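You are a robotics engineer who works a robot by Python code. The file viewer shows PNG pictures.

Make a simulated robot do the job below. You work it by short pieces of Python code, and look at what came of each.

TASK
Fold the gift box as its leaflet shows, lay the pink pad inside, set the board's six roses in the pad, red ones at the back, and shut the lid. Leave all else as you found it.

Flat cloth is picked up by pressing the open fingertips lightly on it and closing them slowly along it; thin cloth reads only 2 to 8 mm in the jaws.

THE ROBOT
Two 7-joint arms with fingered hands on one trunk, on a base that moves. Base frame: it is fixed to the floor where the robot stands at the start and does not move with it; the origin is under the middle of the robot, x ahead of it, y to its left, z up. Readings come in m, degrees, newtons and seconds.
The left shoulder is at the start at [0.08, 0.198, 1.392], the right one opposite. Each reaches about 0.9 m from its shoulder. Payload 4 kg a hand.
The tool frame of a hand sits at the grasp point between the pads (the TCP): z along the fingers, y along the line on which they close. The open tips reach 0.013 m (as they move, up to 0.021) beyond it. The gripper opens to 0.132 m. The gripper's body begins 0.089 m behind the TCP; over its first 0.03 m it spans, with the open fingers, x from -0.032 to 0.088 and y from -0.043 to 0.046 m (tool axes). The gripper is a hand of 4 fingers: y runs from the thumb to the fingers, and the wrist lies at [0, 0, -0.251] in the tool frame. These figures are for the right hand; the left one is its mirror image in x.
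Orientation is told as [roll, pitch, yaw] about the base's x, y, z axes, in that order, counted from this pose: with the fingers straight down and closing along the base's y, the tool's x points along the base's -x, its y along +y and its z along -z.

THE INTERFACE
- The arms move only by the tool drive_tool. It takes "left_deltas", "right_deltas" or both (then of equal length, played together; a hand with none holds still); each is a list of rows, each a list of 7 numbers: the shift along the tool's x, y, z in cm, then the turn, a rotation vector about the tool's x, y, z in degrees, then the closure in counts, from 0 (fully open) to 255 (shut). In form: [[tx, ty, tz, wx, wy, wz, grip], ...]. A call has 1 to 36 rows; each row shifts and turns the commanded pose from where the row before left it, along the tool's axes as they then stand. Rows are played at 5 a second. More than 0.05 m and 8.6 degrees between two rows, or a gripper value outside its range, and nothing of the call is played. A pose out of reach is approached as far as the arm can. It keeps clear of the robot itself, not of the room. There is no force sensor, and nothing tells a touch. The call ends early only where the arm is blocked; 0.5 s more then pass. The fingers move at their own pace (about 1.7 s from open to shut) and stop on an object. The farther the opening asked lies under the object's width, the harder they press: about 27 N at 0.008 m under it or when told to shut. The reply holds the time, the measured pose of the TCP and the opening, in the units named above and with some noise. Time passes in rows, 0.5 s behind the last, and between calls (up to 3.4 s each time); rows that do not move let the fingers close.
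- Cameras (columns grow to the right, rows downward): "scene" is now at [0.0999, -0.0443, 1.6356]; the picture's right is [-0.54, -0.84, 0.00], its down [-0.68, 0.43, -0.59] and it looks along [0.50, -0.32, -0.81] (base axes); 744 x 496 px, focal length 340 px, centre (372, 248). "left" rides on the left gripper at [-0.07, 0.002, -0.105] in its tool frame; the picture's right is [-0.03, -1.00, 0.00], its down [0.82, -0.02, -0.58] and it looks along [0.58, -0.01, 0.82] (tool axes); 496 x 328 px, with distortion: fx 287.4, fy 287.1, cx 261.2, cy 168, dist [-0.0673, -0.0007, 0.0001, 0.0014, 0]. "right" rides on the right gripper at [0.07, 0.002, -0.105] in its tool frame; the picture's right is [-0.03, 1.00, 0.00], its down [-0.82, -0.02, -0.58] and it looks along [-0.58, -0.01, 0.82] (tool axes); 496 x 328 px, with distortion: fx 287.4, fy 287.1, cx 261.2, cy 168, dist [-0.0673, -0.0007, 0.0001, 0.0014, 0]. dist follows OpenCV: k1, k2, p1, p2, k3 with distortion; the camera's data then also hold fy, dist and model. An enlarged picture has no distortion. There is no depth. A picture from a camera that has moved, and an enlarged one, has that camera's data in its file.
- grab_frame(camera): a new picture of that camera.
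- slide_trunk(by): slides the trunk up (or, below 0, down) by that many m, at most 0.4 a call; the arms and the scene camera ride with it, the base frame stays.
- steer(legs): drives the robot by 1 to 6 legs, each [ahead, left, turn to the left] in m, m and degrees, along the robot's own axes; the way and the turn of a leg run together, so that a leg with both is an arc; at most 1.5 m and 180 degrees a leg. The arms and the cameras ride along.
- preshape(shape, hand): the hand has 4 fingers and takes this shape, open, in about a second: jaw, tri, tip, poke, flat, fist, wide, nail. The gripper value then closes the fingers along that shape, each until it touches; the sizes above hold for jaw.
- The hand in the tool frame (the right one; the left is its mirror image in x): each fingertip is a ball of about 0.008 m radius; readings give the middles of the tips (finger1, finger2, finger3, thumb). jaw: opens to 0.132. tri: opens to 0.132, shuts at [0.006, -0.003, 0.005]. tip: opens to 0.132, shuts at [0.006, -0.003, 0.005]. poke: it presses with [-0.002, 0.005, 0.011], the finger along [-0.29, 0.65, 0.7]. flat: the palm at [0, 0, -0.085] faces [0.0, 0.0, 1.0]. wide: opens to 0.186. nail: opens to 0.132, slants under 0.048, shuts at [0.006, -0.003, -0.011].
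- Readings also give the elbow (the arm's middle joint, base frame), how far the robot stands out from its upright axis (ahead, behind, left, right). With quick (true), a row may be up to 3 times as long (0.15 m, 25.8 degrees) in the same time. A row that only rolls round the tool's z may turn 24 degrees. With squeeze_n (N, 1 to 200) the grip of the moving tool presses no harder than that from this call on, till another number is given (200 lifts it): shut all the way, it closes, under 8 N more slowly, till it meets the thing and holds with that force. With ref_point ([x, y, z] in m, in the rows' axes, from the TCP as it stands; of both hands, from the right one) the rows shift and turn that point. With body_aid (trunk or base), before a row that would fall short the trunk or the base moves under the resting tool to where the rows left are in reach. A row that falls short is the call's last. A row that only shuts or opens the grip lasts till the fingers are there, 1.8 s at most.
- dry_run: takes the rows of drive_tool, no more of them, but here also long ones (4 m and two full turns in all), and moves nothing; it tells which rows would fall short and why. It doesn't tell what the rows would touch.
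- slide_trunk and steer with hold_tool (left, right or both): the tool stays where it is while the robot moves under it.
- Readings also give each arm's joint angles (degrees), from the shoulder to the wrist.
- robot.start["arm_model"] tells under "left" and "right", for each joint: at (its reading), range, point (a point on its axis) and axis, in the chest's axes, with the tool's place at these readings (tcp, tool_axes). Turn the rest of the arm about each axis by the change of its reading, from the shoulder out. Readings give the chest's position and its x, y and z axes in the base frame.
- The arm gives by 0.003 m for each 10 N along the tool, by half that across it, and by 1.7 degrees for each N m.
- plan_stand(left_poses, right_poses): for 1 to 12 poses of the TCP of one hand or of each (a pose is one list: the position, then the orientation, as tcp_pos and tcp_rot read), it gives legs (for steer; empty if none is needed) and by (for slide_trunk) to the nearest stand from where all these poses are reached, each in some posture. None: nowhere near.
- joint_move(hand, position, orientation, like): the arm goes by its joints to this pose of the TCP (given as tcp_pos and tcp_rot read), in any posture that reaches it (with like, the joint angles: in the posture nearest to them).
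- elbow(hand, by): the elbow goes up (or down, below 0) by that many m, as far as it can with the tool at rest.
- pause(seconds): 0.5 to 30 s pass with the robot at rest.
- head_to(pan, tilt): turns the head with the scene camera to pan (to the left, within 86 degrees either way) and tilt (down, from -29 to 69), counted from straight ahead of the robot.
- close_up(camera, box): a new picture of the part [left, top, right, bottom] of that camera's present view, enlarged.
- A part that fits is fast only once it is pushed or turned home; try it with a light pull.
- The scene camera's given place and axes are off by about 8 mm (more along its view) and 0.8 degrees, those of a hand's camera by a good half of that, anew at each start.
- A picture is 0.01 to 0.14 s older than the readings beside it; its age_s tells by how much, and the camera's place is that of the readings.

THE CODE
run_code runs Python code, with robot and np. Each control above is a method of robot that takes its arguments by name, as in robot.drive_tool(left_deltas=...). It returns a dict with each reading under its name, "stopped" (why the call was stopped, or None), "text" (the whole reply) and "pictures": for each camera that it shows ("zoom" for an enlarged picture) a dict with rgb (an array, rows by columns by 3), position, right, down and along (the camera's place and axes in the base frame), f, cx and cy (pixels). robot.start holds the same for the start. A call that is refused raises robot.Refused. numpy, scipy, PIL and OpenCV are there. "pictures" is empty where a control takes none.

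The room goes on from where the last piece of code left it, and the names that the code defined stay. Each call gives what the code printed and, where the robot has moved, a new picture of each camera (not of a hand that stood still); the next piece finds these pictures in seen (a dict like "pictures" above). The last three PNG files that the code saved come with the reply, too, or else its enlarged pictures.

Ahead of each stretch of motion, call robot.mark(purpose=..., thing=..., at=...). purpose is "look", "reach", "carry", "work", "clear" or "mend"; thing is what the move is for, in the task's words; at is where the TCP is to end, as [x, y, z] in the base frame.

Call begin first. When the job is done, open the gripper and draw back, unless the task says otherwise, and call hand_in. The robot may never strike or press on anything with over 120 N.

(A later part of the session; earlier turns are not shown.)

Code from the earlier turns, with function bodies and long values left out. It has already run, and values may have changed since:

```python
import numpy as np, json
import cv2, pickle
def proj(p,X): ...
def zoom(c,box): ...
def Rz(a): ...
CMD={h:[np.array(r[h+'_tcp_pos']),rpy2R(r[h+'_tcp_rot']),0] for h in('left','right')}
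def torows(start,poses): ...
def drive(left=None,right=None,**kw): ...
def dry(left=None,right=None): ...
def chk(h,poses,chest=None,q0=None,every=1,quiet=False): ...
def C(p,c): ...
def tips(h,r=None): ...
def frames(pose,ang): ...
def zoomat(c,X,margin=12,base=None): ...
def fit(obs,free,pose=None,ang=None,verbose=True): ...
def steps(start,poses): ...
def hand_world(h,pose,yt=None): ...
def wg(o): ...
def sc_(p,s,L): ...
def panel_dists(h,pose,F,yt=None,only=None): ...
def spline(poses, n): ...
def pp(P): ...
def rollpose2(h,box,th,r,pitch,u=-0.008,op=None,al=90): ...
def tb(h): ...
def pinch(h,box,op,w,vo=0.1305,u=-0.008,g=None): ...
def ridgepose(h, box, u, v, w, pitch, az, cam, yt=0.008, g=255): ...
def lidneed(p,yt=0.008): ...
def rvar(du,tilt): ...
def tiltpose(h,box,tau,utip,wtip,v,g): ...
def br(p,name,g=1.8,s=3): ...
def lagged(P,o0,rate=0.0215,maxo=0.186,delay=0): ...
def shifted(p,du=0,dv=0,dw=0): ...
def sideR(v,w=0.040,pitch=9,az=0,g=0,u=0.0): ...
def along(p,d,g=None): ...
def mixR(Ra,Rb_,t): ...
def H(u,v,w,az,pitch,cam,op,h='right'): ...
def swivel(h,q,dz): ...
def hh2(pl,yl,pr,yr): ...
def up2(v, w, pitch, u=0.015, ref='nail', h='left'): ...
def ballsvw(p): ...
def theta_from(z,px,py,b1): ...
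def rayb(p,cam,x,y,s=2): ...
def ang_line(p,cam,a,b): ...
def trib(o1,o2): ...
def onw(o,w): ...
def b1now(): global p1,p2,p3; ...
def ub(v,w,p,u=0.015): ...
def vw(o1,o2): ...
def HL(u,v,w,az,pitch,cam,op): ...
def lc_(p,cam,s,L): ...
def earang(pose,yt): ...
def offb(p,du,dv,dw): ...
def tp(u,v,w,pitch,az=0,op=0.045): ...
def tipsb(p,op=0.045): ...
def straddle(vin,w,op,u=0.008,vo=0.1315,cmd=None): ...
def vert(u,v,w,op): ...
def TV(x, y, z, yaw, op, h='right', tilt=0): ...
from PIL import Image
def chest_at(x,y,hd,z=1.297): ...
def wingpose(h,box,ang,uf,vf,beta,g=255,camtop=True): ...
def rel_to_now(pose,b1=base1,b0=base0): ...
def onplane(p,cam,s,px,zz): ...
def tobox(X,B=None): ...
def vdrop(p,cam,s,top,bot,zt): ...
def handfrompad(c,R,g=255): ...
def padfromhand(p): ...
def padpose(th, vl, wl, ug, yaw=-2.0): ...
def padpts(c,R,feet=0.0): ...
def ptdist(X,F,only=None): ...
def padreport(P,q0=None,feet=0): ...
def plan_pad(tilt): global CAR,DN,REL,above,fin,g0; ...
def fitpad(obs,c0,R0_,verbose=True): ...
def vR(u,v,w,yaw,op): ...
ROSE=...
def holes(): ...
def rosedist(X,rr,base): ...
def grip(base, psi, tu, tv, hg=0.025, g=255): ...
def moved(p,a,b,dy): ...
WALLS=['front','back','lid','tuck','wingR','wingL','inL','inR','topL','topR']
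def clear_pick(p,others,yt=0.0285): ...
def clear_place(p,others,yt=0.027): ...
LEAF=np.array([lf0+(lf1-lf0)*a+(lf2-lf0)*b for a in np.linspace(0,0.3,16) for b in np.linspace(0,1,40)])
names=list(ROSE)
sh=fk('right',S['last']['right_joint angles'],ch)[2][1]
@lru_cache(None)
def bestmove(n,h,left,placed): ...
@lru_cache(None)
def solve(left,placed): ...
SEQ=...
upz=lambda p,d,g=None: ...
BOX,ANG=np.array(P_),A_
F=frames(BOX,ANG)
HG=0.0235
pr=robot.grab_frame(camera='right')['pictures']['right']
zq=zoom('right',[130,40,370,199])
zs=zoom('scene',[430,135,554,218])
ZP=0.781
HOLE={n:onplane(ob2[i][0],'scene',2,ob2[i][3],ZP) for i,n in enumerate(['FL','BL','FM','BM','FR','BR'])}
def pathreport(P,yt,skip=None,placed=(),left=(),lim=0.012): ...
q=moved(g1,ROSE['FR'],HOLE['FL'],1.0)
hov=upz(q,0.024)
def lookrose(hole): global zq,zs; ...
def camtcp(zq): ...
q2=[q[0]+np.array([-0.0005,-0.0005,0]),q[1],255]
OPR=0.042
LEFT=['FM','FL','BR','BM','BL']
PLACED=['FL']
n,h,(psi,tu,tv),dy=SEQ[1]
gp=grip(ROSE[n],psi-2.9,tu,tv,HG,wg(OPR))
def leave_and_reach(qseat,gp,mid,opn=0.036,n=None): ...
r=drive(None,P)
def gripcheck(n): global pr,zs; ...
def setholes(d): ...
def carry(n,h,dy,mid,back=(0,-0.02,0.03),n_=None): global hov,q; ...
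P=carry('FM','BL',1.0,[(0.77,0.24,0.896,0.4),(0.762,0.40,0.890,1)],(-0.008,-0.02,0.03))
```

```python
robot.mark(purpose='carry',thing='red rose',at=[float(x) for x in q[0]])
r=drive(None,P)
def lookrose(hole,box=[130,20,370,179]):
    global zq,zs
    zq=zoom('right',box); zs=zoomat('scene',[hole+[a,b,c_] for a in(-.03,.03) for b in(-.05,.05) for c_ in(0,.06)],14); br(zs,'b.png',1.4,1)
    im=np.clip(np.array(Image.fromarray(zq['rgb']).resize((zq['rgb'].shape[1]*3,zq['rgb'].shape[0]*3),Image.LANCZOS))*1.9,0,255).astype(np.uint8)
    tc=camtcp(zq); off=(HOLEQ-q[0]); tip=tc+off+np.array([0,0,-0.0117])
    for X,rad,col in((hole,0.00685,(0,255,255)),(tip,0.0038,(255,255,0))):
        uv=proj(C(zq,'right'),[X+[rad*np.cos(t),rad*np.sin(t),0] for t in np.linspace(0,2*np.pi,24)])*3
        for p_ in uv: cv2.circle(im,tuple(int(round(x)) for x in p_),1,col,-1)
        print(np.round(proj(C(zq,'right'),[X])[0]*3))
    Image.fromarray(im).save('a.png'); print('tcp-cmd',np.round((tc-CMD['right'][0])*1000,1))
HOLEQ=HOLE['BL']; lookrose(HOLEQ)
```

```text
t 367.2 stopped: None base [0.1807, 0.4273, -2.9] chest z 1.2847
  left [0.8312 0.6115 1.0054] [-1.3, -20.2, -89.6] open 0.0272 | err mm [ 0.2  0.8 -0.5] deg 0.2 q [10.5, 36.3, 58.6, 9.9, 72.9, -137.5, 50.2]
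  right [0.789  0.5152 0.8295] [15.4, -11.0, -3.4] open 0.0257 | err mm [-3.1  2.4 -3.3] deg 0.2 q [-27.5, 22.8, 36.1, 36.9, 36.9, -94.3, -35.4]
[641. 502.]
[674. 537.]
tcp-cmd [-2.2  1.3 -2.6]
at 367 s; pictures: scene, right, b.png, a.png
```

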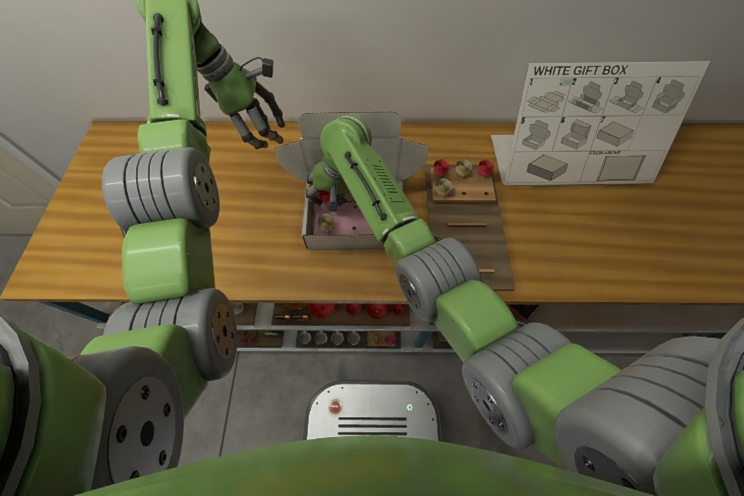

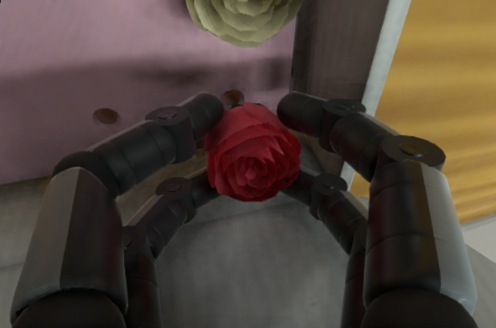

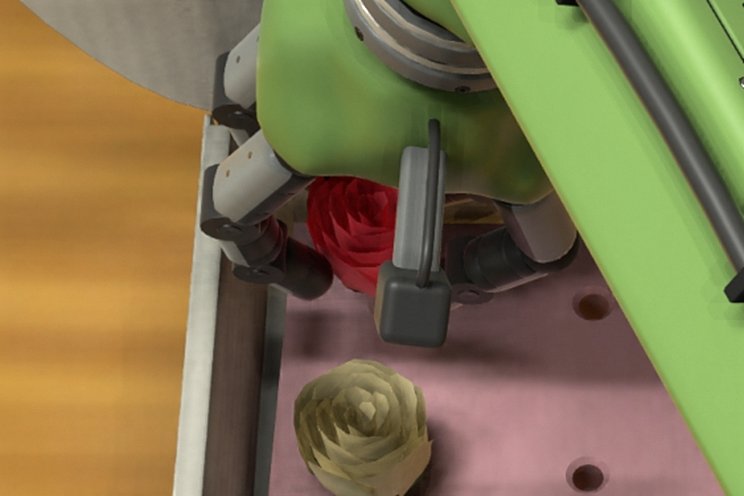

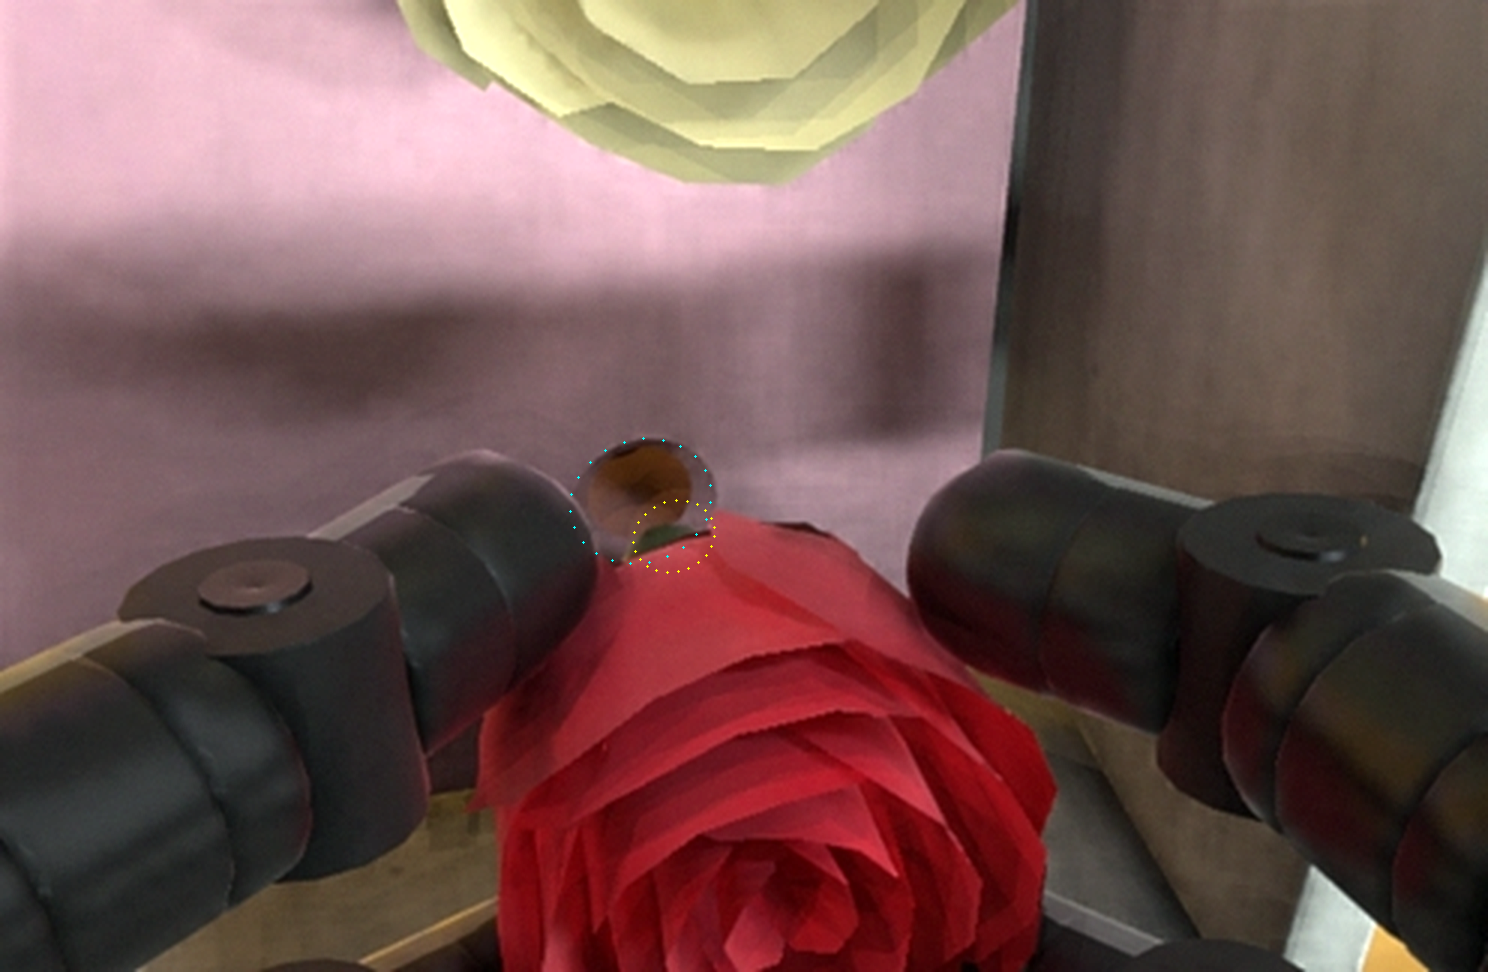

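```python
def offs(hpx,spx):
    tc=camtcp(zq); hx=onplane(zq,'right',3,hpx,ZP); st=onplane(zq,'right',3,spx,tc[2]+(HOLEQ-q[0])[2]-0.0117); print('stem-hole mm',np.round((st-hx)*1000,1)); return st-hx
d_=offs((645,501),(672,561))
def seat(d_,press=0.004):
    global q2
    q2=[q[0]-np.r_[d_[:2],0],q[1],255]
    return [upz(q2,d) for d in(0.016,0.010,0.005,0.001,-press)]
r=drive(None,seat(d_*0.8,0.0025)); print(r['right_fingertips'])
lookrose(HOLEQ)
```

```text
stem-hole mm [0.4 0.5 9.7]
t 368.6 stopped: None base [0.1807, 0.4273, -2.9] chest z 1.2918
  left [0.8307 0.6115 1.0057] [-1.3, -20.2, -89.6] open 0.0272 | err mm [-0.3  0.8 -0.2] deg 0.2 q [10.5, 36.0, 57.9, 10.6, 72.4, -136.9, 49.7]
  right [0.7918 0.5134 0.807 ] [15.4, -11.1, -3.4] open 0.0267 | err mm [0.1 1.  0.7] deg 0.3 q [-27.3, 24.6, 32.3, 34.3, 34.7, -88.3, -38.7]
[[0.0181, 0.0181, 0.0051], [-0.0176, 0.0183, 0.005], [-0.018, -0.0196, 0.0039], [0.0189, -0.0188, 0.0038]]
[700. 613.]
[676. 538.]
tcp-cmd [1.3 1.  1.5]
at 369 s; pictures: scene, right, b.png, a.png
```

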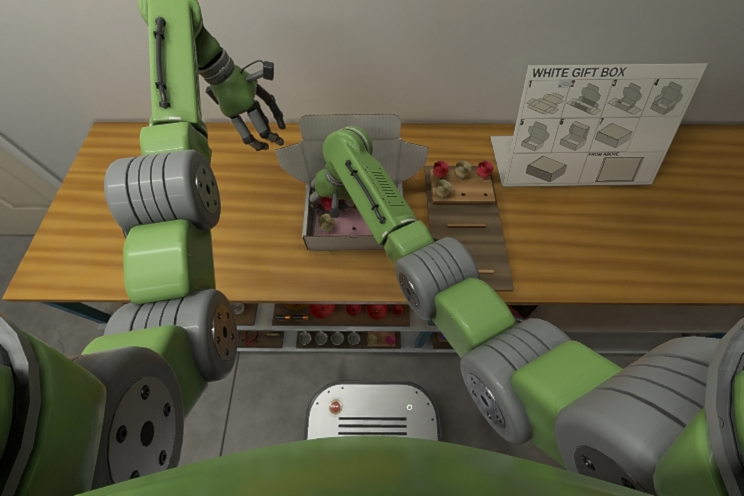

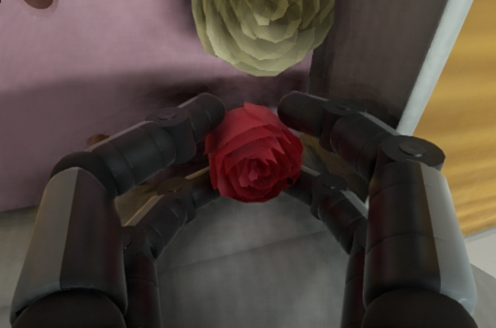

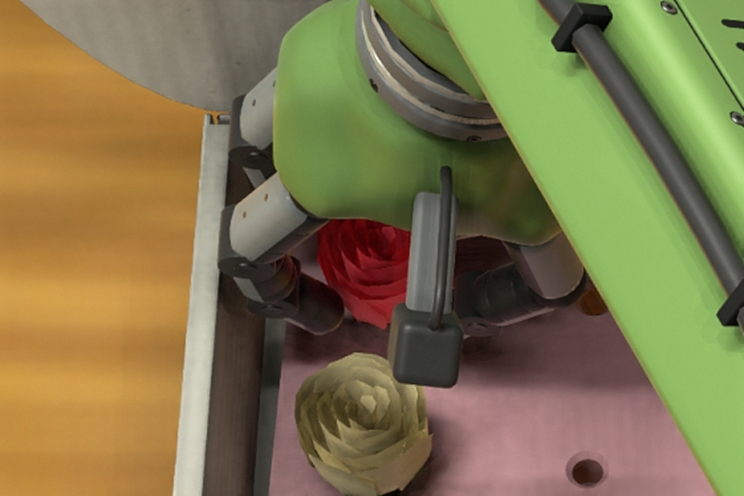

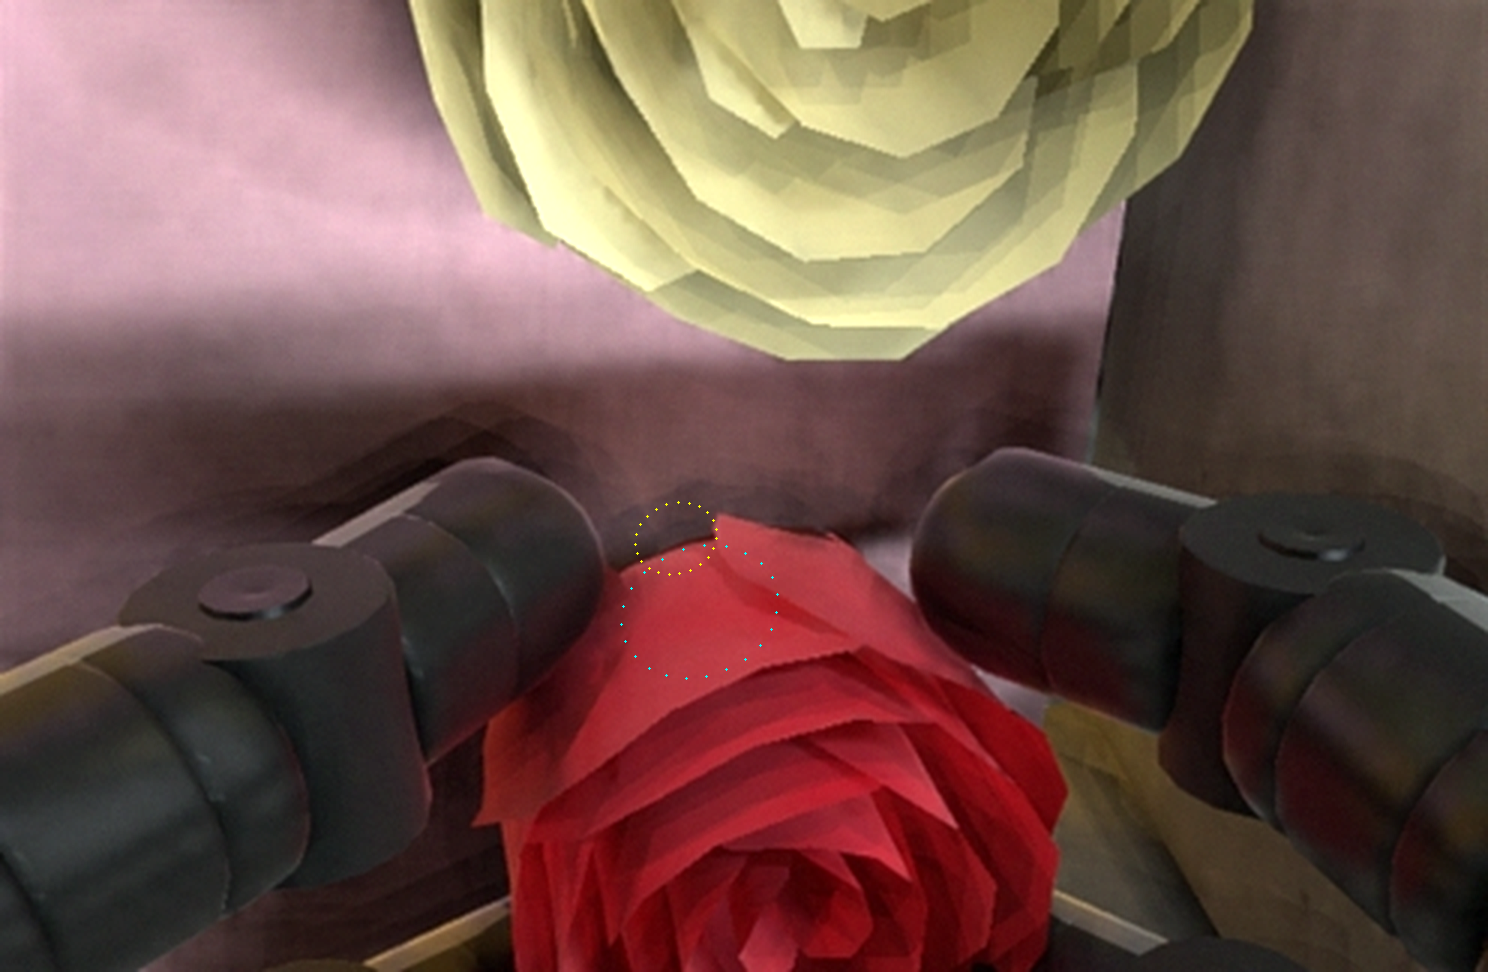

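```python
PLACED.append('BL')
n,h,(psi,tu,tv),dy=SEQ[2]; gp=grip(ROSE[n],psi-2.9,tu,tv,HG,wg(OPR)); gp[0]=gp[0]+np.array([0.0015,-0.001,0])
P=leave_and_reach(q2,gp,[(0.765,0.43,0.884,0.15),(0.76,0.27,0.888,0.5),(0.825,0.125,0.880,0.9)])
steps(CMD['right'],P); pathreport(P[:-1],None,placed=['FL'],left=[x for x in LEFT if x!=n],lim=0.02)
print([round((np.linalg.norm(hand_world('right',p,0.03)[0][:,None]-LEAF[None],axis=2)-hand_world('right',p,0.03)[1][:,None]).min(),3) for p in P[-10:]])
d=dry(None,P)
```

```text
max step cm 4.4 deg 6.6
0 [0.792 0.512 0.808] [-27  25  32  34  35 -88 -39] e0.0 g0.19 {'back': 7, 'lid': 10, 'topL': 9, 'inL': 7, 'wingL': 16} rose 0.021 hh 0.09
1 [0.792 0.512 0.81 ] [-27  25  32  34  35 -88 -39] e0.0 g0.19 {'back': 7, 'lid': 10, 'topL': 8, 'inL': 7, 'wingL': 16} rose 0.022 hh 0.09
2 [0.792 0.512 0.82 ] [-27  25  34  34  36 -90 -38] e0.0 g0.19 {'back': 7, 'lid': 10, 'topL': 9, 'inL': 9, 'wingL': 16} rose 0.024 hh 0.08
3 [0.792 0.512 0.856] [-27  23  39  36  39 -97 -35] e0.0 g0.18 {'back': 12, 'lid': 8, 'tuck': 17, 'wingL': 17} rose 0.034 hh 0.07
4 [0.784 0.495 0.872] [ -26   19   44   39   40 -103  -37] e0.0 g0.14 {'lid': 13, 'tuck': 19} rose 0.045 hh 0.08
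5 [0.77  0.455 0.881] [ -23   11   50   44   44 -110  -42] e0.0 g0.07 {} rose 0.054 hh 0.11
6 [0.764 0.418 0.885] [ -19    7   53   48   45 -114  -48] e0.0 g0.04 {} rose 0.073 hh 0.14
7 [0.763 0.385 0.886] [ -16    5   54   50   46 -117  -56] e0.0 g0.02 {} rose 0.100 hh 0.17
8 [0.761 0.351 0.887] [ -13    3   54   53   47 -119  -64] e0.0 g0.01 {} rose 0.101 hh 0.20
9 [0.76  0.318 0.888] [ -10    1   54   55   48 -121  -73] e0.0 g0.00 {} rose 0.078 hh 0.23
10 [0.76  0.286 0.888] [  -7    1   54   57   48 -122  -82] e0.0 g0.00 {} rose 0.062 hh 0.26
11 [0.761 0.257 0.888] [  -3    0   52   59   48 -122  -91] e0.0 g0.00 {} rose 0.056 hh 0.29
12 [0.766 0.229 0.887] [  -1    1   51   60   47 -122 -101] e0.0 g0.00 {} rose 0.055 hh 0.31
13 [0.776 0.201 0.887] [   2    4   48   60   46 -120 -111] e0.0 g-0.00 {} rose 0.058 hh 0.33
14 [0.789 0.175 0.885] [   5    8   44   59   44 -118 -121] e0.0 g-0.01 {} rose 0.050 hh 0.35
15 [0.805 0.15  0.883] [   7   12   40   58   42 -115 -132] e0.0 g-0.03 {} rose 0.048 hh 0.37
16 [0.822 0.128 0.88 ] [   9   16   36   56   40 -111 -142] e0.0 g-0.04 {} rose 0.054 hh 0.38
17 [0.845 0.109 0.873] [  11   23   31   51   38 -105 -152] e0.0 g-0.07 {} rose 0.045 hh 0.40
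18 [0.876 0.092 0.858] [  11   33   22   44   34  -95 -163] e0.0 g-0.11 {} rose 0.026 hh 0.41
19 [0.876 0.092 0.84 ] [  11   34   20   43   32  -91 -165] e0.0 g-0.11 {} rose 0.020 hh 0.41
20 [0.876 0.092 0.825] [  11   34   17   42   31  -88 -166] e0.0 g-0.11 {} rose 0.020 hh 0.42
21 [0.876 0.092 0.816] [  11   35   16   41   30  -86 -167] e0.0 g-0.11 {} rose 0.020 hh 0.42
22 [0.876 0.092 0.813] [  11   35   16   40   30  -86 -167] e0.0 g-0.11 {} rose 0.020 hh 0.42
[np.float64(0.144), np.float64(0.117), np.float64(0.091), np.float64(0.062), np.float64(0.034), np.float64(0.032), np.float64(0.031), np.float64(0.03), np.float64(0.031), np.float64(0.031)]
every row is in reach
right fingertips at the last pose, as now bent (base frame): [[0.858, 0.075, 0.803], [0.86, 0.111, 0.804], [0.895, 0.109, 0.817], [0.893, 0.072, 0.817]]
at 369 s; pictures: scene
```

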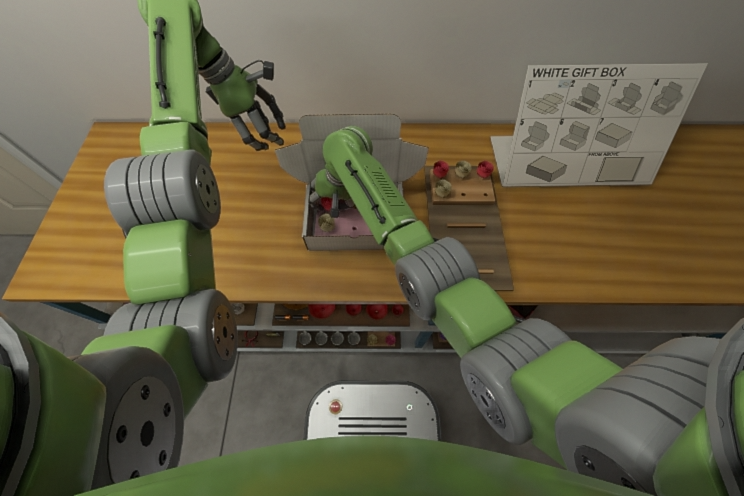

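```python
for k in ('BM','BR','FM','FR'): HOLE[k]=HOLE[k]+np.array([0.0015,0,0])
SEQ2=[('FL','FR',(0,17,11),0),('BM','FM',(0,18,0),0),('BR','BR',(0,22,12),0),('BL','BM',(0,20,0),0)]
left=list(LEFT); placed=list(PLACED)
for n,h,(psi,tu,tv),dy in SEQ2:
    left.remove(n); p=grip(ROSE[n],psi-2.9,tu,tv,HG); qq=moved(p,ROSE[n],HOLE[h],dy+1)
    X,rr,_=hand_world('right',p,0.028)
    print(n,h,'pick %.4f'%clear_pick(p,left,0.0265),'wing',[round(panel_dists('right',upz(p,d),F,0.0265,['wingR'])['wingR'][0],3) for d in(0,0.03,0.06)],'leaf %.3f'%(np.linalg.norm(X[:,None]-LEAF[None],axis=2)-rr[:,None]).min(),'reach %.3f %.3f'%tuple(np.linalg.norm(x[0]-0.251*x[1][:,2]-sh) for x in(p,qq)),'place',clear_place(qq,placed,0.0245),clear_place(qq,[],0.0245)); placed.append(h)
```

```text
FL FR pick 0.0026 wing [np.float64(0.003), np.float64(-0.002), np.float64(-0.006)] leaf 0.154 reach 0.551 0.507 place (np.float64(0.0056052448683532406), 'inR') (np.float64(0.0056052448683532406), 'inR')
BM FM pick 0.0005 wing [np.float64(0.074), np.float64(0.07), np.float64(0.068)] leaf 0.070 reach 0.605 0.514 place (0.006638069603158419, 'roseFR') (np.float64(0.00898182395820938), 'front')
BR BR pick 0.0300 wing [np.float64(0.103), np.float64(0.111), np.float64(0.112)] leaf 0.023 reach 0.595 0.547 place (np.float64(0.003876632749006079), 'inR') (np.float64(0.003876632749006079), 'inR')
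BL BM pick 0.0143 wing [np.float64(0.014), np.float64(0.014), np.float64(0.015)] leaf 0.128 reach 0.597 0.559 place (0.00668259694472462, 'roseBR') (np.float64(0.009366136207818999), 'back')
at 369 s; pictures: none, as the robot has not moved
```

```python
def rosedist(X,rr,base):
    d=X-base; rho=np.hypot(d[:,0],d[:,1])-0.0195; dz=d[:,2]-0.039
    return float((np.where((rho>0)&(dz>0),np.hypot(rho,dz),np.maximum(rho,dz))-rr).min())
GR=[(psi,tu,tv) for psi in(0,) for tu in(15,20,25) for tv in(-6,0,4,8,12)]
PK={n:[] for n in names}; PLc={n:{} for n in names}
for gi,(psi,tu,tv) in enumerate(GR):
    for n in names:
        p=grip(ROSE[n],psi-2.9,tu,tv,HG); X,rr,_=hand_world('right',p,0.0265)
        d={o:rosedist(X,rr,ROSE[o]) for o in names if o!=n}
        fix=min(min(panel_dists('right',upz(p,dd),F,0.0265,['wingR'])['wingR'][0] for dd in(0,0.04))-0.002,(np.linalg.norm(X[:,None]-LEAF[None],axis=2)-rr[:,None]).min()-0.012)
        reach=np.linalg.norm(p[0]-0.251*p[1][:,2]-sh)
        PK[n].append((fix if reach<0.608 else -1,d,reach))
        qq=moved(p,ROSE[n],HOLE[n],1); X,rr,_=hand_world('right',qq,0.0245)
        PLc[n][gi,0]=(min(v[0] for v in panel_dists('right',qq,F,0.0245,WALLS).values()),{o:rosedist(X,rr,HOLE[o]) for o in names if o!=n})
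bestmove.cache_clear(); solve.cache_clear()
for x in solve(tuple(LEFT),tuple(sorted(PLACED)))[2]: print(x)
```

```text
('FL', 'FM', ((0, 15, -6), 0), np.float64(6.7))
('BL', 'BM', ((0, 20, 4), 0), 3.9)
('BM', 'FR', ((0, 20, 8), 0), np.float64(3.1))
('BR', 'BR', ((0, 20, 12), 0), 2.2)
at 369 s; pictures: none, as the robot has not moved
```

```python
GR=[(psi,tu,tv) for psi in(0,20,35) for tu in(15,20,25) for tv in(-6,0,5,10,15)]
PK={n:[] for n in names}; PLc={n:{} for n in names}
for gi,(psi,tu,tv) in enumerate(GR):
    for n in names:
        p=grip(ROSE[n],psi-2.9,tu,tv,HG); X,rr,_=hand_world('right',p,0.0265)
        d={o:rosedist(X,rr,ROSE[o]) for o in names if o!=n}
        fix=min(min(panel_dists('right',upz(p,dd),F,0.0265,['wingR'])['wingR'][0] for dd in(0,0.04))-0.002,(np.linalg.norm(X[:,None]-LEAF[None],axis=2)-rr[:,None]).min()-0.012)
        reach=np.linalg.norm(p[0]-0.251*p[1][:,2]-sh)
        PK[n].append((fix if reach<0.608 else -1,d,reach))
        qq=moved(p,ROSE[n],HOLE[n],1-psi); X,rr,_=hand_world('right',qq,0.0245)
        PLc[n][gi,-psi]=(min(v[0] for v in panel_dists('right',qq,F,0.0245,WALLS).values()),{o:rosedist(X,rr,HOLE[o]) for o in names if o!=n})
bestmove.cache_clear(); solve.cache_clear()
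for x in solve(tuple(LEFT),tuple(sorted(PLACED)))[2]: print(x)
```

```text
('FL', 'FR', ((35, 15, 5), -35), 6.0)
('BL', 'BM', ((0, 25, 5), 0), np.float64(3.2))
('BM', 'FM', ((0, 20, 5), 0), 4.3)
('BR', 'BR', ((0, 20, 10), 0), np.float64(2.7))
at 369 s; pictures: none, as the robot has not moved
```

```python
SEQ[2:]=[('BR','BR',(76,21,3),8),('BM','FR',(70,20,0),-70),('BL','BM',(0,20,0),0),('FL','FM',(0,13,0),0)]
left=list(LEFT); placed=list(PLACED)
for n,h,(psi,tu,tv),dy in SEQ[2:]:
    left.remove(n); p=grip(ROSE[n],psi-2.9,tu,tv,HG); qq=moved(p,ROSE[n],HOLE[h],dy+1)
    X,rr,_=hand_world('right',p,0.028)
    print(n,h,'pick %.4f'%clear_pick(p,left,0.0275),'leaf %.3f'%(np.linalg.norm(X[:,None]-LEAF[None],axis=2)-rr[:,None]).min(),'reach %.3f %.3f'%tuple(np.linalg.norm(x[0]-0.251*x[1][:,2]-sh) for x in(p,qq)),'place',clear_place(qq,placed,0.0245),clear_place(qq,[],0.0245)); placed.append(h)
n,h,(psi,tu,tv),dy=SEQ[2]; gp=grip(ROSE[n],psi-2.9,tu,tv,HG,wg(OPR)); gp[0]=gp[0]+np.array([0.0015,-0.001,0])
P=leave_and_reach(q2,gp,[(0.765,0.43,0.884,0.15),(0.76,0.27,0.888,0.5),(0.825,0.125,0.880,0.9)])
steps(CMD['right'],P); o=chk('right',P,quiet=True); print(np.round(o[-1][0]),max(x[1] for x in o))
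d=robot.dry_run(right_deltas=torows(CMD['right'],P)); assert 'every row is in reach' in d['text']
robot.mark(purpose='reach',thing='red rose',at=[float(x) for x in gp[0]])
r=drive(None,P); gripcheck(n)
```

```text
BR BR pick 0.0133 leaf 0.025 reach 0.601 0.530 place (np.float64(0.0007123847461349905), 'lid') (np.float64(0.0007123847461349905), 'lid')
BM FR pick 0.0102 leaf 0.078 reach 0.599 0.556 place (np.float64(0.010847436893431123), 'inR') (np.float64(0.010847436893431123), 'inR')
BL BM pick 0.0143 leaf 0.128 reach 0.597 0.559 place (0.008324528223275923, 'roseBR') (np.float64(0.009366136207818999), 'back')
FL FM pick 0.0142 leaf 0.148 reach 0.561 0.528 place (0.008627479756821817, 'roseFR') (np.float64(0.01352953414334414), 'front')
max step cm 4.3 deg 6.6
[  10.   32.   18.   41.   26.  -84. -152.] 4.230073582264025e-06
t 375.4 stopped: None base [0.1807, 0.4273, -2.9] chest z 1.2916
  left [0.8316 0.6119 1.0063] [-1.3, -20.0, -89.6] open 0.0272 | err mm [0.6 1.2 0.4] deg 0.1 q [10.6, 35.8, 58.2, 10.5, 72.4, -137.0, 49.7]
  right [0.8756 0.0931 0.8126] [-21.1, -2.9, 73.7] open 0.0255 | err mm [-0.7  1.3 -0.1] deg 0.4 q [10.0, 29.9, 21.6, 41.5, 26.2, -85.0, -151.3]
[[0.0181, 0.0202, 0.0035], [-0.0183, 0.0204, 0.0045], [-0.0176, -0.0185, 0.004], [0.0182, -0.0189, 0.0057]]
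[[-0.0226 -0.0113  0.0162]
 [-0.0122  0.0236  0.017 ]
 [ 0.022   0.012   0.0314]
 [ 0.0129 -0.0225  0.0282]] [0.0253 0.0265 0.0251 0.0259]
[ 0.0004  0.0006 -0.0003]
at 375 s; pictures: scene, right, b.png, a.png
```

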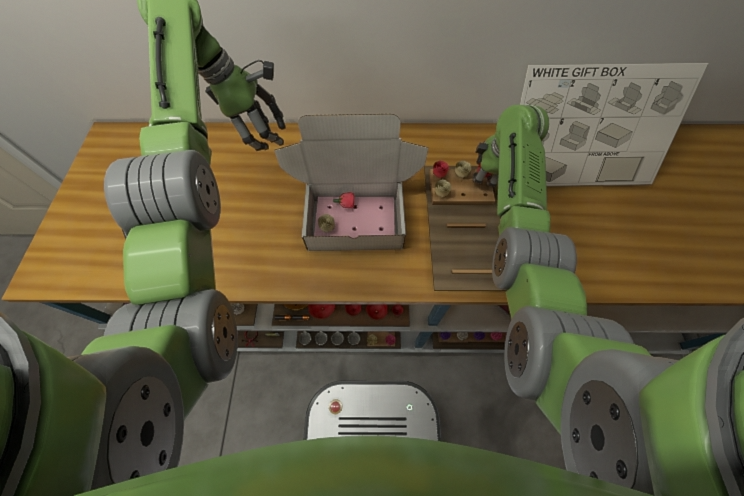

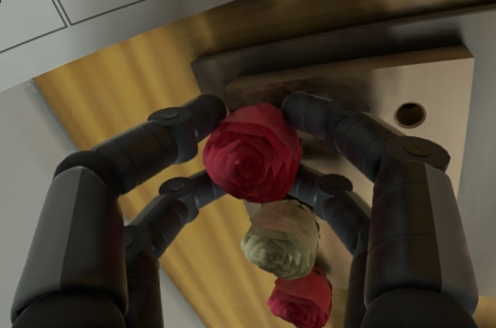

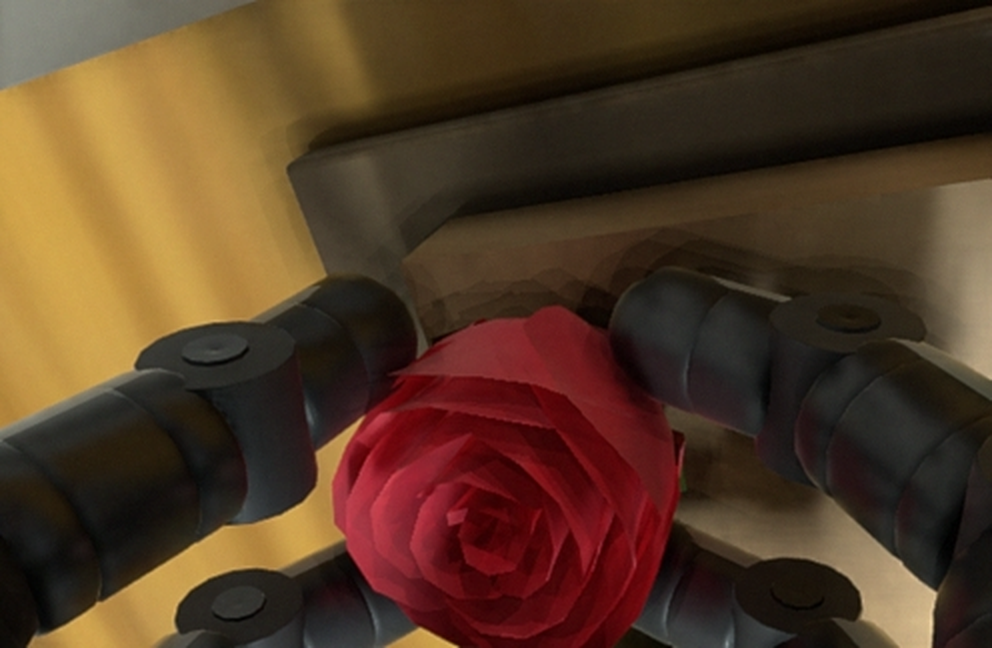

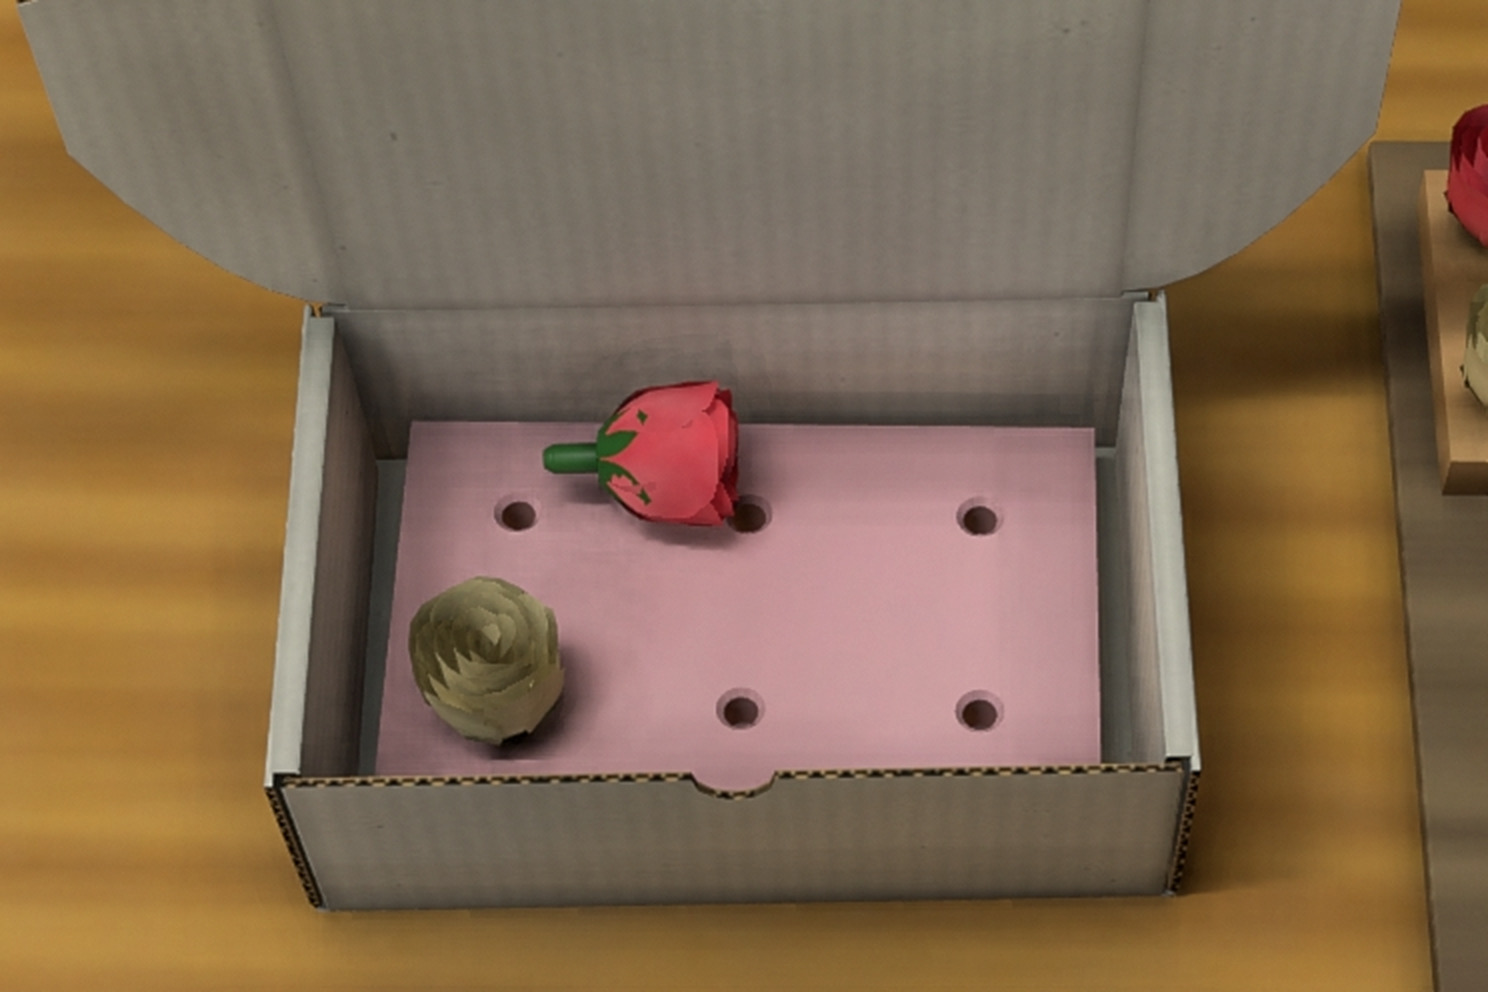

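```python
PLACED.remove('BL')
setholes({'BL':(518,513),'BM':(749,514),'BR':(980,517),'FM':(740,708),'FR':(979,710)})
P_,A_=fit(sc_(zs,2,[((316,911),'base',(-0.0775,0.121)),((1180,894),'base',(-0.0775,-0.121)),((283,782),'front',(-0.149,0.1175)),((1181,766),'front',(-0.149,-0.1175)),((385,461),'base',(0.0745,0.1),(0.0745,-0.1)),((1105,448),'base',(0.0745,0.1),(0.0745,-0.1)),((322,307),'back',(0.15,0.1175)),((1149,294),'back',(0.15,-0.1175))]),['x','y','yaw','front','back'],BOX,ANG)
BOX,ANG=np.array(P_),A_; Rb_=Rz(BOX[3]); F=frames(BOX,ANG)
print({k:np.round(tobox(v),4) for k,v in HOLE.items()})
for n_,px in{'tip':(546,459),'base':(599,458),'top':(732,453)}.items(): print(n_,np.round(tobox(onplane(zs,'scene',2,px,ZP+0.019)),4))
g1=[gp[0],gp[1],255]
for dy in(18,14,10,0,-15,-30,-45,-60,-75,-90):
    qq=moved(g1,ROSE['BR'],HOLE['BR'],dy); print(dy,[ (round(clear_place(upz(qq,dz),[],yt)[0]*1000,1),clear_place(upz(qq,dz),[],yt)[1]) for dz,yt in((0,0.0195),(0.024,0.0195),(0,0.027),(0.03,0.027))])
```

```text
BL [ 1.6 -1.2  0. ] BM [-0.2 -1.4  0. ] BR [-1.3 -1.3  0. ] FM [-0.4 -0.5  0. ] FR [-0.7 -0.7  0. ] 
{'x': np.float64(750.2), 'y': np.float64(448.3), 'yaw': np.float64(-1.5), 'front': np.float64(89.4), 'back': np.float64(90.0)} res mm [ 0.5 -0.2 -1.3 -0.4  0.   0.1  0.8  0.1 -0.3 -0.4 -0.4 -0.   0.5 -0.1]
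{'FL': array([-0.0275,  0.069 ,  0.0191]), 'BL': array([0.0415, 0.0665, 0.0191]), 'FM': array([-0.0261,  0.0011,  0.0191]), 'BM': array([ 0.0397, -0.0013,  0.0191]), 'FR': array([-0.0281, -0.0667,  0.0191]), 'BR': array([ 0.0372, -0.0691,  0.0191])}
tip [0.0472 0.0565 0.0381]
base [0.0472 0.0412 0.0381]
top [0.0481 0.0028 0.0381]
18 [(np.float64(3.7), 'lid'), (np.float64(4.2), 'lid'), (np.float64(-1.2), 'lid'), (np.float64(-0.5), 'lid')]
14 [(np.float64(4.7), 'lid'), (np.float64(5.3), 'lid'), (np.float64(-0.3), 'lid'), (np.float64(0.4), 'lid')]
10 [(np.float64(3.8), 'lid'), (np.float64(4.4), 'lid'), (np.float64(-1.3), 'lid'), (np.float64(-0.6), 'lid')]
0 [(np.float64(2.0), 'lid'), (np.float64(2.6), 'lid'), (np.float64(-3.2), 'lid'), (np.float64(-2.5), 'lid')]
-15 [(np.float64(0.4), 'lid'), (np.float64(1.0), 'lid'), (np.float64(-4.3), 'lid'), (np.float64(-3.6), 'lid')]
-30 [(np.float64(0.6), 'lid'), (np.float64(1.1), 'lid'), (np.float64(-3.2), 'lid'), (np.float64(-2.5), 'lid')]
-45 [(np.float64(2.5), 'lid'), (np.float64(3.0), 'lid'), (np.float64(-0.6), 'inR'), (np.float64(0.6), 'lid')]
-60 [(np.float64(6.1), 'lid'), (np.float64(6.6), 'lid'), (np.float64(1.6), 'inR'), (np.float64(5.5), 'lid')]
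-75 [(np.float64(-4.8), 'tuck'), (np.float64(-2.6), 'tuck'), (np.float64(-4.8), 'tuck'), (np.float64(-0.7), 'tuck')]
-90 [(np.float64(-28.5), 'tuck'), (np.float64(-24.8), 'tuck'), (np.float64(-28.5), 'tuck'), (np.float64(-21.7), 'tuck')]
at 375 s; pictures: none, as the robot has not moved
```

```python
LEFT.remove('BR'); LYING=BOX[:3]+Rb_@np.array([0.0475,0.021,0.019])
P=carry('BR','BR',14,[(0.815,0.14,0.893,0.2),(0.755,0.24,0.900,0.6),(0.755,0.335,0.893,0.95)],(-0.008,-0.004,0.035))
steps(CMD['right'],P); pathreport(P,0.0195,placed=PLACED,left=LEFT,lim=0.02)
print([round((np.linalg.norm(hand_world('right',p,0.03)[0][:,None]-LEAF[None],axis=2)-hand_world('right',p,0.03)[1][:,None]).min(),3) for p in P[:8]])
d=robot.dry_run(right_deltas=torows(CMD['right'],P)); print(d['text'][:200])
```

```text
max step cm 4.3 deg 1.8
0 [0.876 0.092 0.818] [  10   31   21   41   27  -85 -152] e0.0 g-0.09 {} rose 0.012 hh 0.41
1 [0.876 0.092 0.828] [  10   30   23   42   28  -87 -151] e0.0 g-0.09 {} rose 0.012 hh 0.40
2 [0.876 0.092 0.843] [  10   29   25   43   29  -90 -150] e0.0 g-0.09 {} rose 0.014 hh 0.40
3 [0.876 0.092 0.874] [  10   28   29   44   31  -96 -147] e0.0 g-0.08 {} rose 0.037 hh 0.40
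4 [0.854 0.107 0.886] [   9   21   35   50   34 -103 -144] e0.0 g-0.06 {} rose 0.048 hh 0.39
5 [0.821 0.134 0.892] [   7   11   42   58   37 -109 -140] e0.0 g-0.02 {} rose 0.062 hh 0.37
6 [0.798 0.16  0.895] [   5    4   46   63   38 -112 -138] e0.0 g-0.01 {} rose 0.059 hh 0.35
7 [0.775 0.188 0.898] [   2   -2   49   68   39 -115 -135] e0.0 g0.00 {} rose 0.065 hh 0.34
8 [0.759 0.219 0.9  ] [  -2   -6   51   72   39 -117 -132] e0.0 g-0.00 {} rose 0.073 hh 0.32
9 [0.755 0.251 0.9  ] [  -6   -7   52   72   39 -117 -130] e0.0 g-0.01 {} rose 0.074 hh 0.29
10 [0.755 0.287 0.898] [ -10   -7   51   71   37 -117 -128] e0.0 g-0.02 {} rose 0.082 hh 0.26
11 [0.755 0.321 0.895] [ -15   -5   51   70   36 -116 -126] e0.0 g-0.02 {} rose 0.098 hh 0.23
12 [0.761 0.353 0.887] [ -18   -2   48   67   34 -113 -125] e0.0 g-0.01 {} rose 0.114 hh 0.20
13 [0.778 0.374 0.866] [ -20    3   44   63   30 -107 -126] e0.0 g0.02 {'lid': 13, 'wingR': 18} rose 0.108 hh 0.18
14 [0.786 0.377 0.833] [ -20    6   39   60   27 -100 -129] e0.0 g0.03 {'back': 9, 'lid': 5, 'topR': 15, 'inR': 14, 'wingR': 14} rose 0.096 hh 0.18
15 [0.786 0.377 0.833] [ -20    6   39   60   27 -100 -129] e0.0 g0.03 {'back': 9, 'lid': 5, 'topR': 15, 'inR': 14, 'wingR': 14} rose 0.096 hh 0.18
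[np.float64(0.024), np.float64(0.025), np.float64(0.027), np.float64(0.033), np.float64(0.06), np.float64(0.101), np.float64(0.135), np.float64(0.17)]
every row is in reach
right fingertips at the last pose, as now bent (base frame): [[0.767, 0.362, 0.821], [0.769, 0.398, 0.822], [0.804, 0.396, 0.836], [0.803, 0.359, 0.834]]
at 375 s; pictures: scene
```

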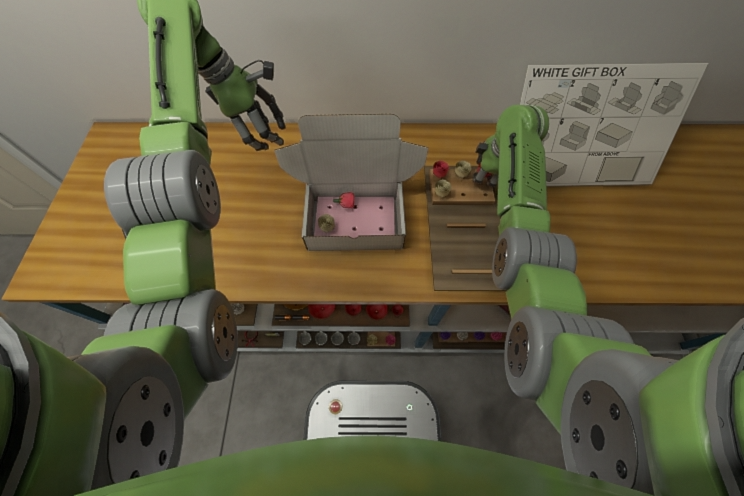

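```python
robot.mark(purpose='carry',thing='red rose',at=[float(x) for x in q[0]])
r=drive(None,P); HOLEQ=HOLE['BR']; lookrose(HOLEQ,[150,20,390,179])
```

```text
t 379.1 stopped: None base [0.1807, 0.4273, -2.9] chest z 1.2908
  left [0.8314 0.6128 1.0066] [-1.3, -20.1, -89.6] open 0.0272 | err mm [0.4 2.1 0.7] deg 0.2 q [10.5, 35.9, 58.0, 10.6, 72.4, -136.9, 49.7]
  right [0.7798 0.3768 0.8328] [-21.1, -2.9, 87.4] open 0.0255 | err mm [-5.9 -0.7  0.1] deg 0.5 q [-21.0, 4.5, 38.9, 61.1, 26.3, -100.7, -127.9]
[781. 539.]
[795. 607.]
tcp-cmd [-5.8  0.1  1. ]
at 379 s; pictures: scene, right, b.png, a.png
```

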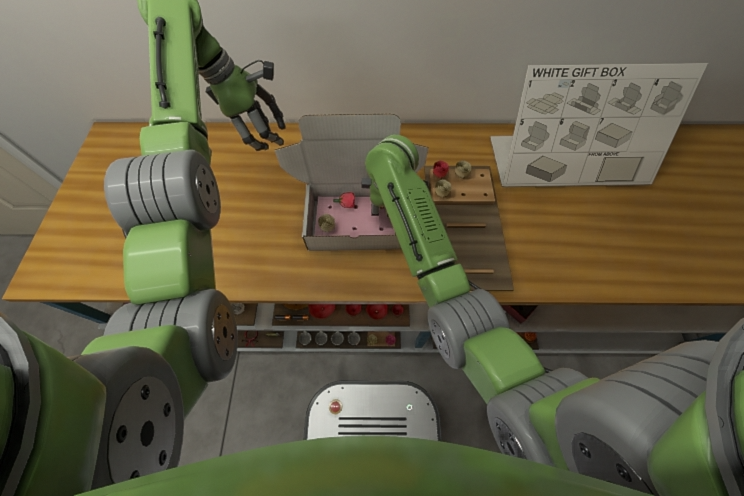

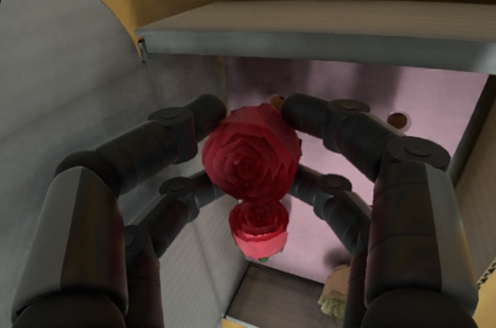

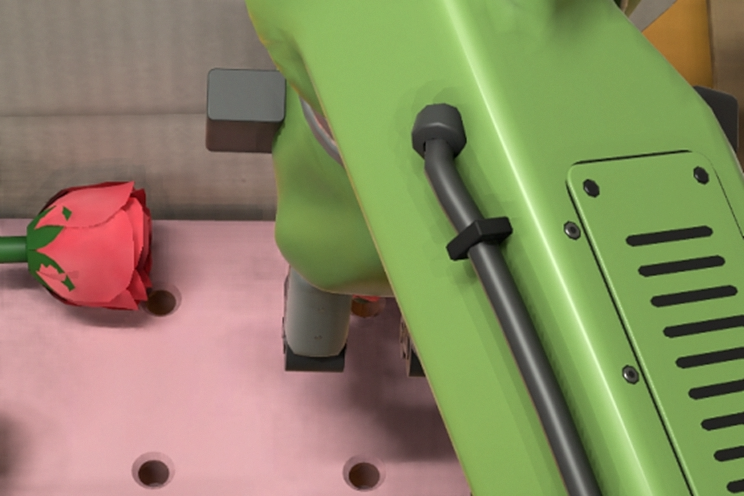

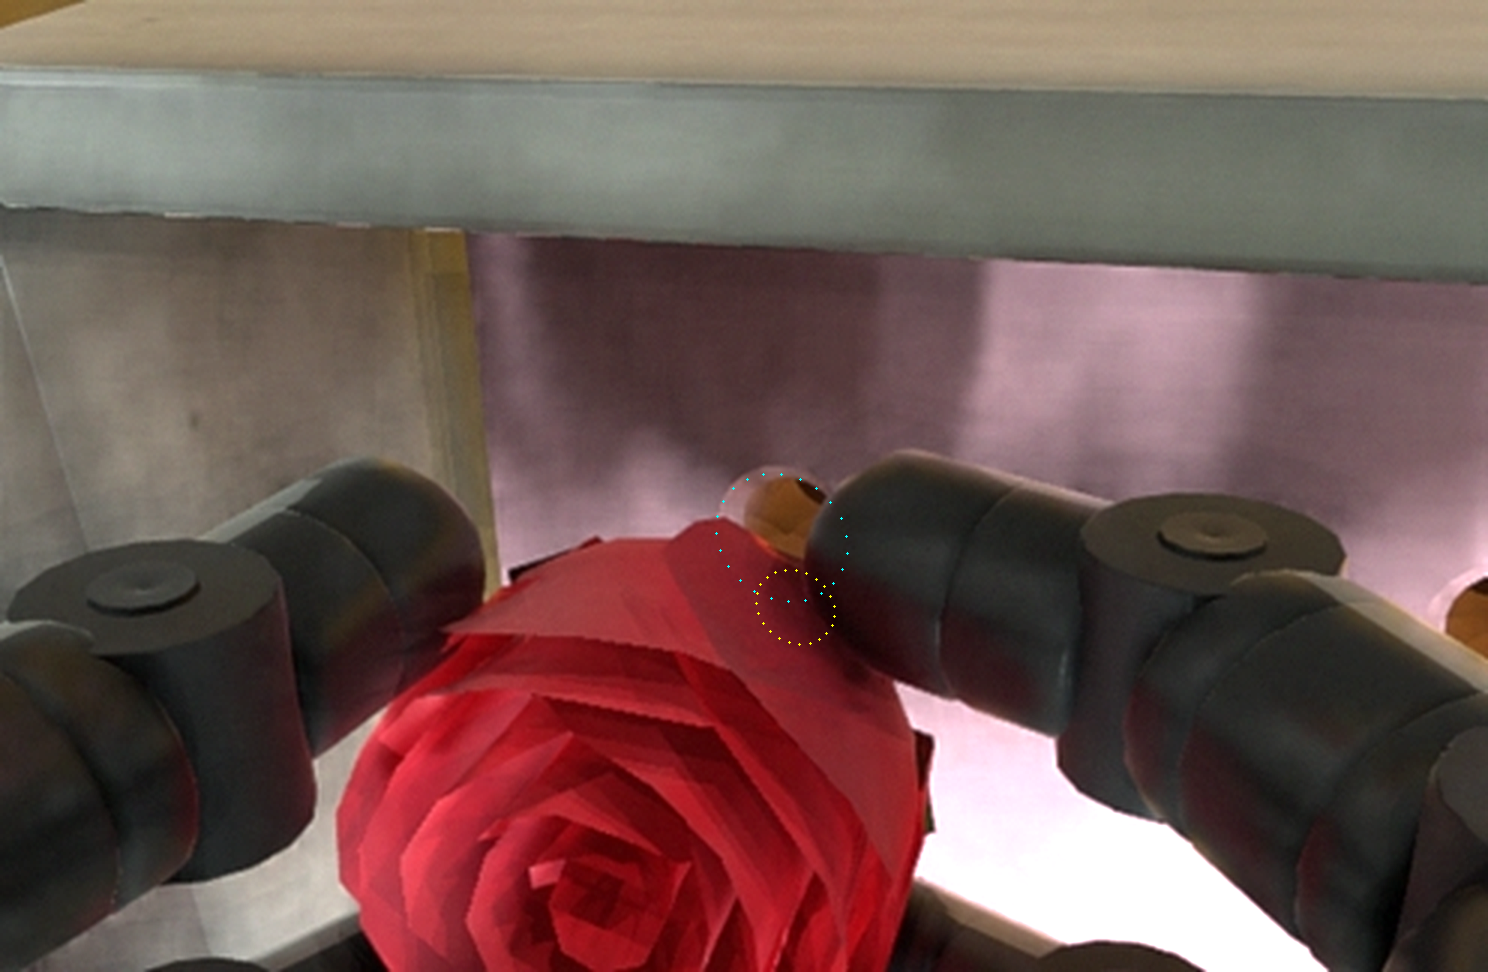

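```python
print(r['chest position'],r['chest axes'])
r=drive(None,[upz(q,0.019),upz(q,0.017)]); lookrose(HOLEQ,[150,20,390,179]); print(r['chest position'],r['chest axes'])
```

```text
[0.1835, 0.4289, 1.2908] [[0.9988, -0.0483, -0.0026], [0.0483, 0.9988, -0.0006], [0.0026, 0.0005, 1.0]]
t 380.0 stopped: None base [0.1807, 0.4273, -2.9] chest z 1.2911
  left [0.8306 0.6126 1.006 ] [-1.3, -20.1, -89.6] open 0.0272 | err mm [-0.4  1.9  0.1] deg 0.2 q [10.5, 36.0, 57.9, 10.6, 72.4, -136.9, 49.7]
  right [0.7833 0.3782 0.8256] [-21.1, -2.9, 87.4] open 0.0253 | err mm [-2.4  0.7 -0.1] deg 0.5 q [-20.9, 5.2, 37.7, 60.4, 25.5, -99.1, -128.5]
[795. 580.]
[795. 609.]
tcp-cmd [-1.3  0.7 -1.1]
[0.1837, 0.4291, 1.2911] [[0.9988, -0.0483, -0.0031], [0.0483, 0.9988, -0.0007], [0.0032, 0.0006, 1.0]]
at 380 s; pictures: scene, right, b.png, a.png
```

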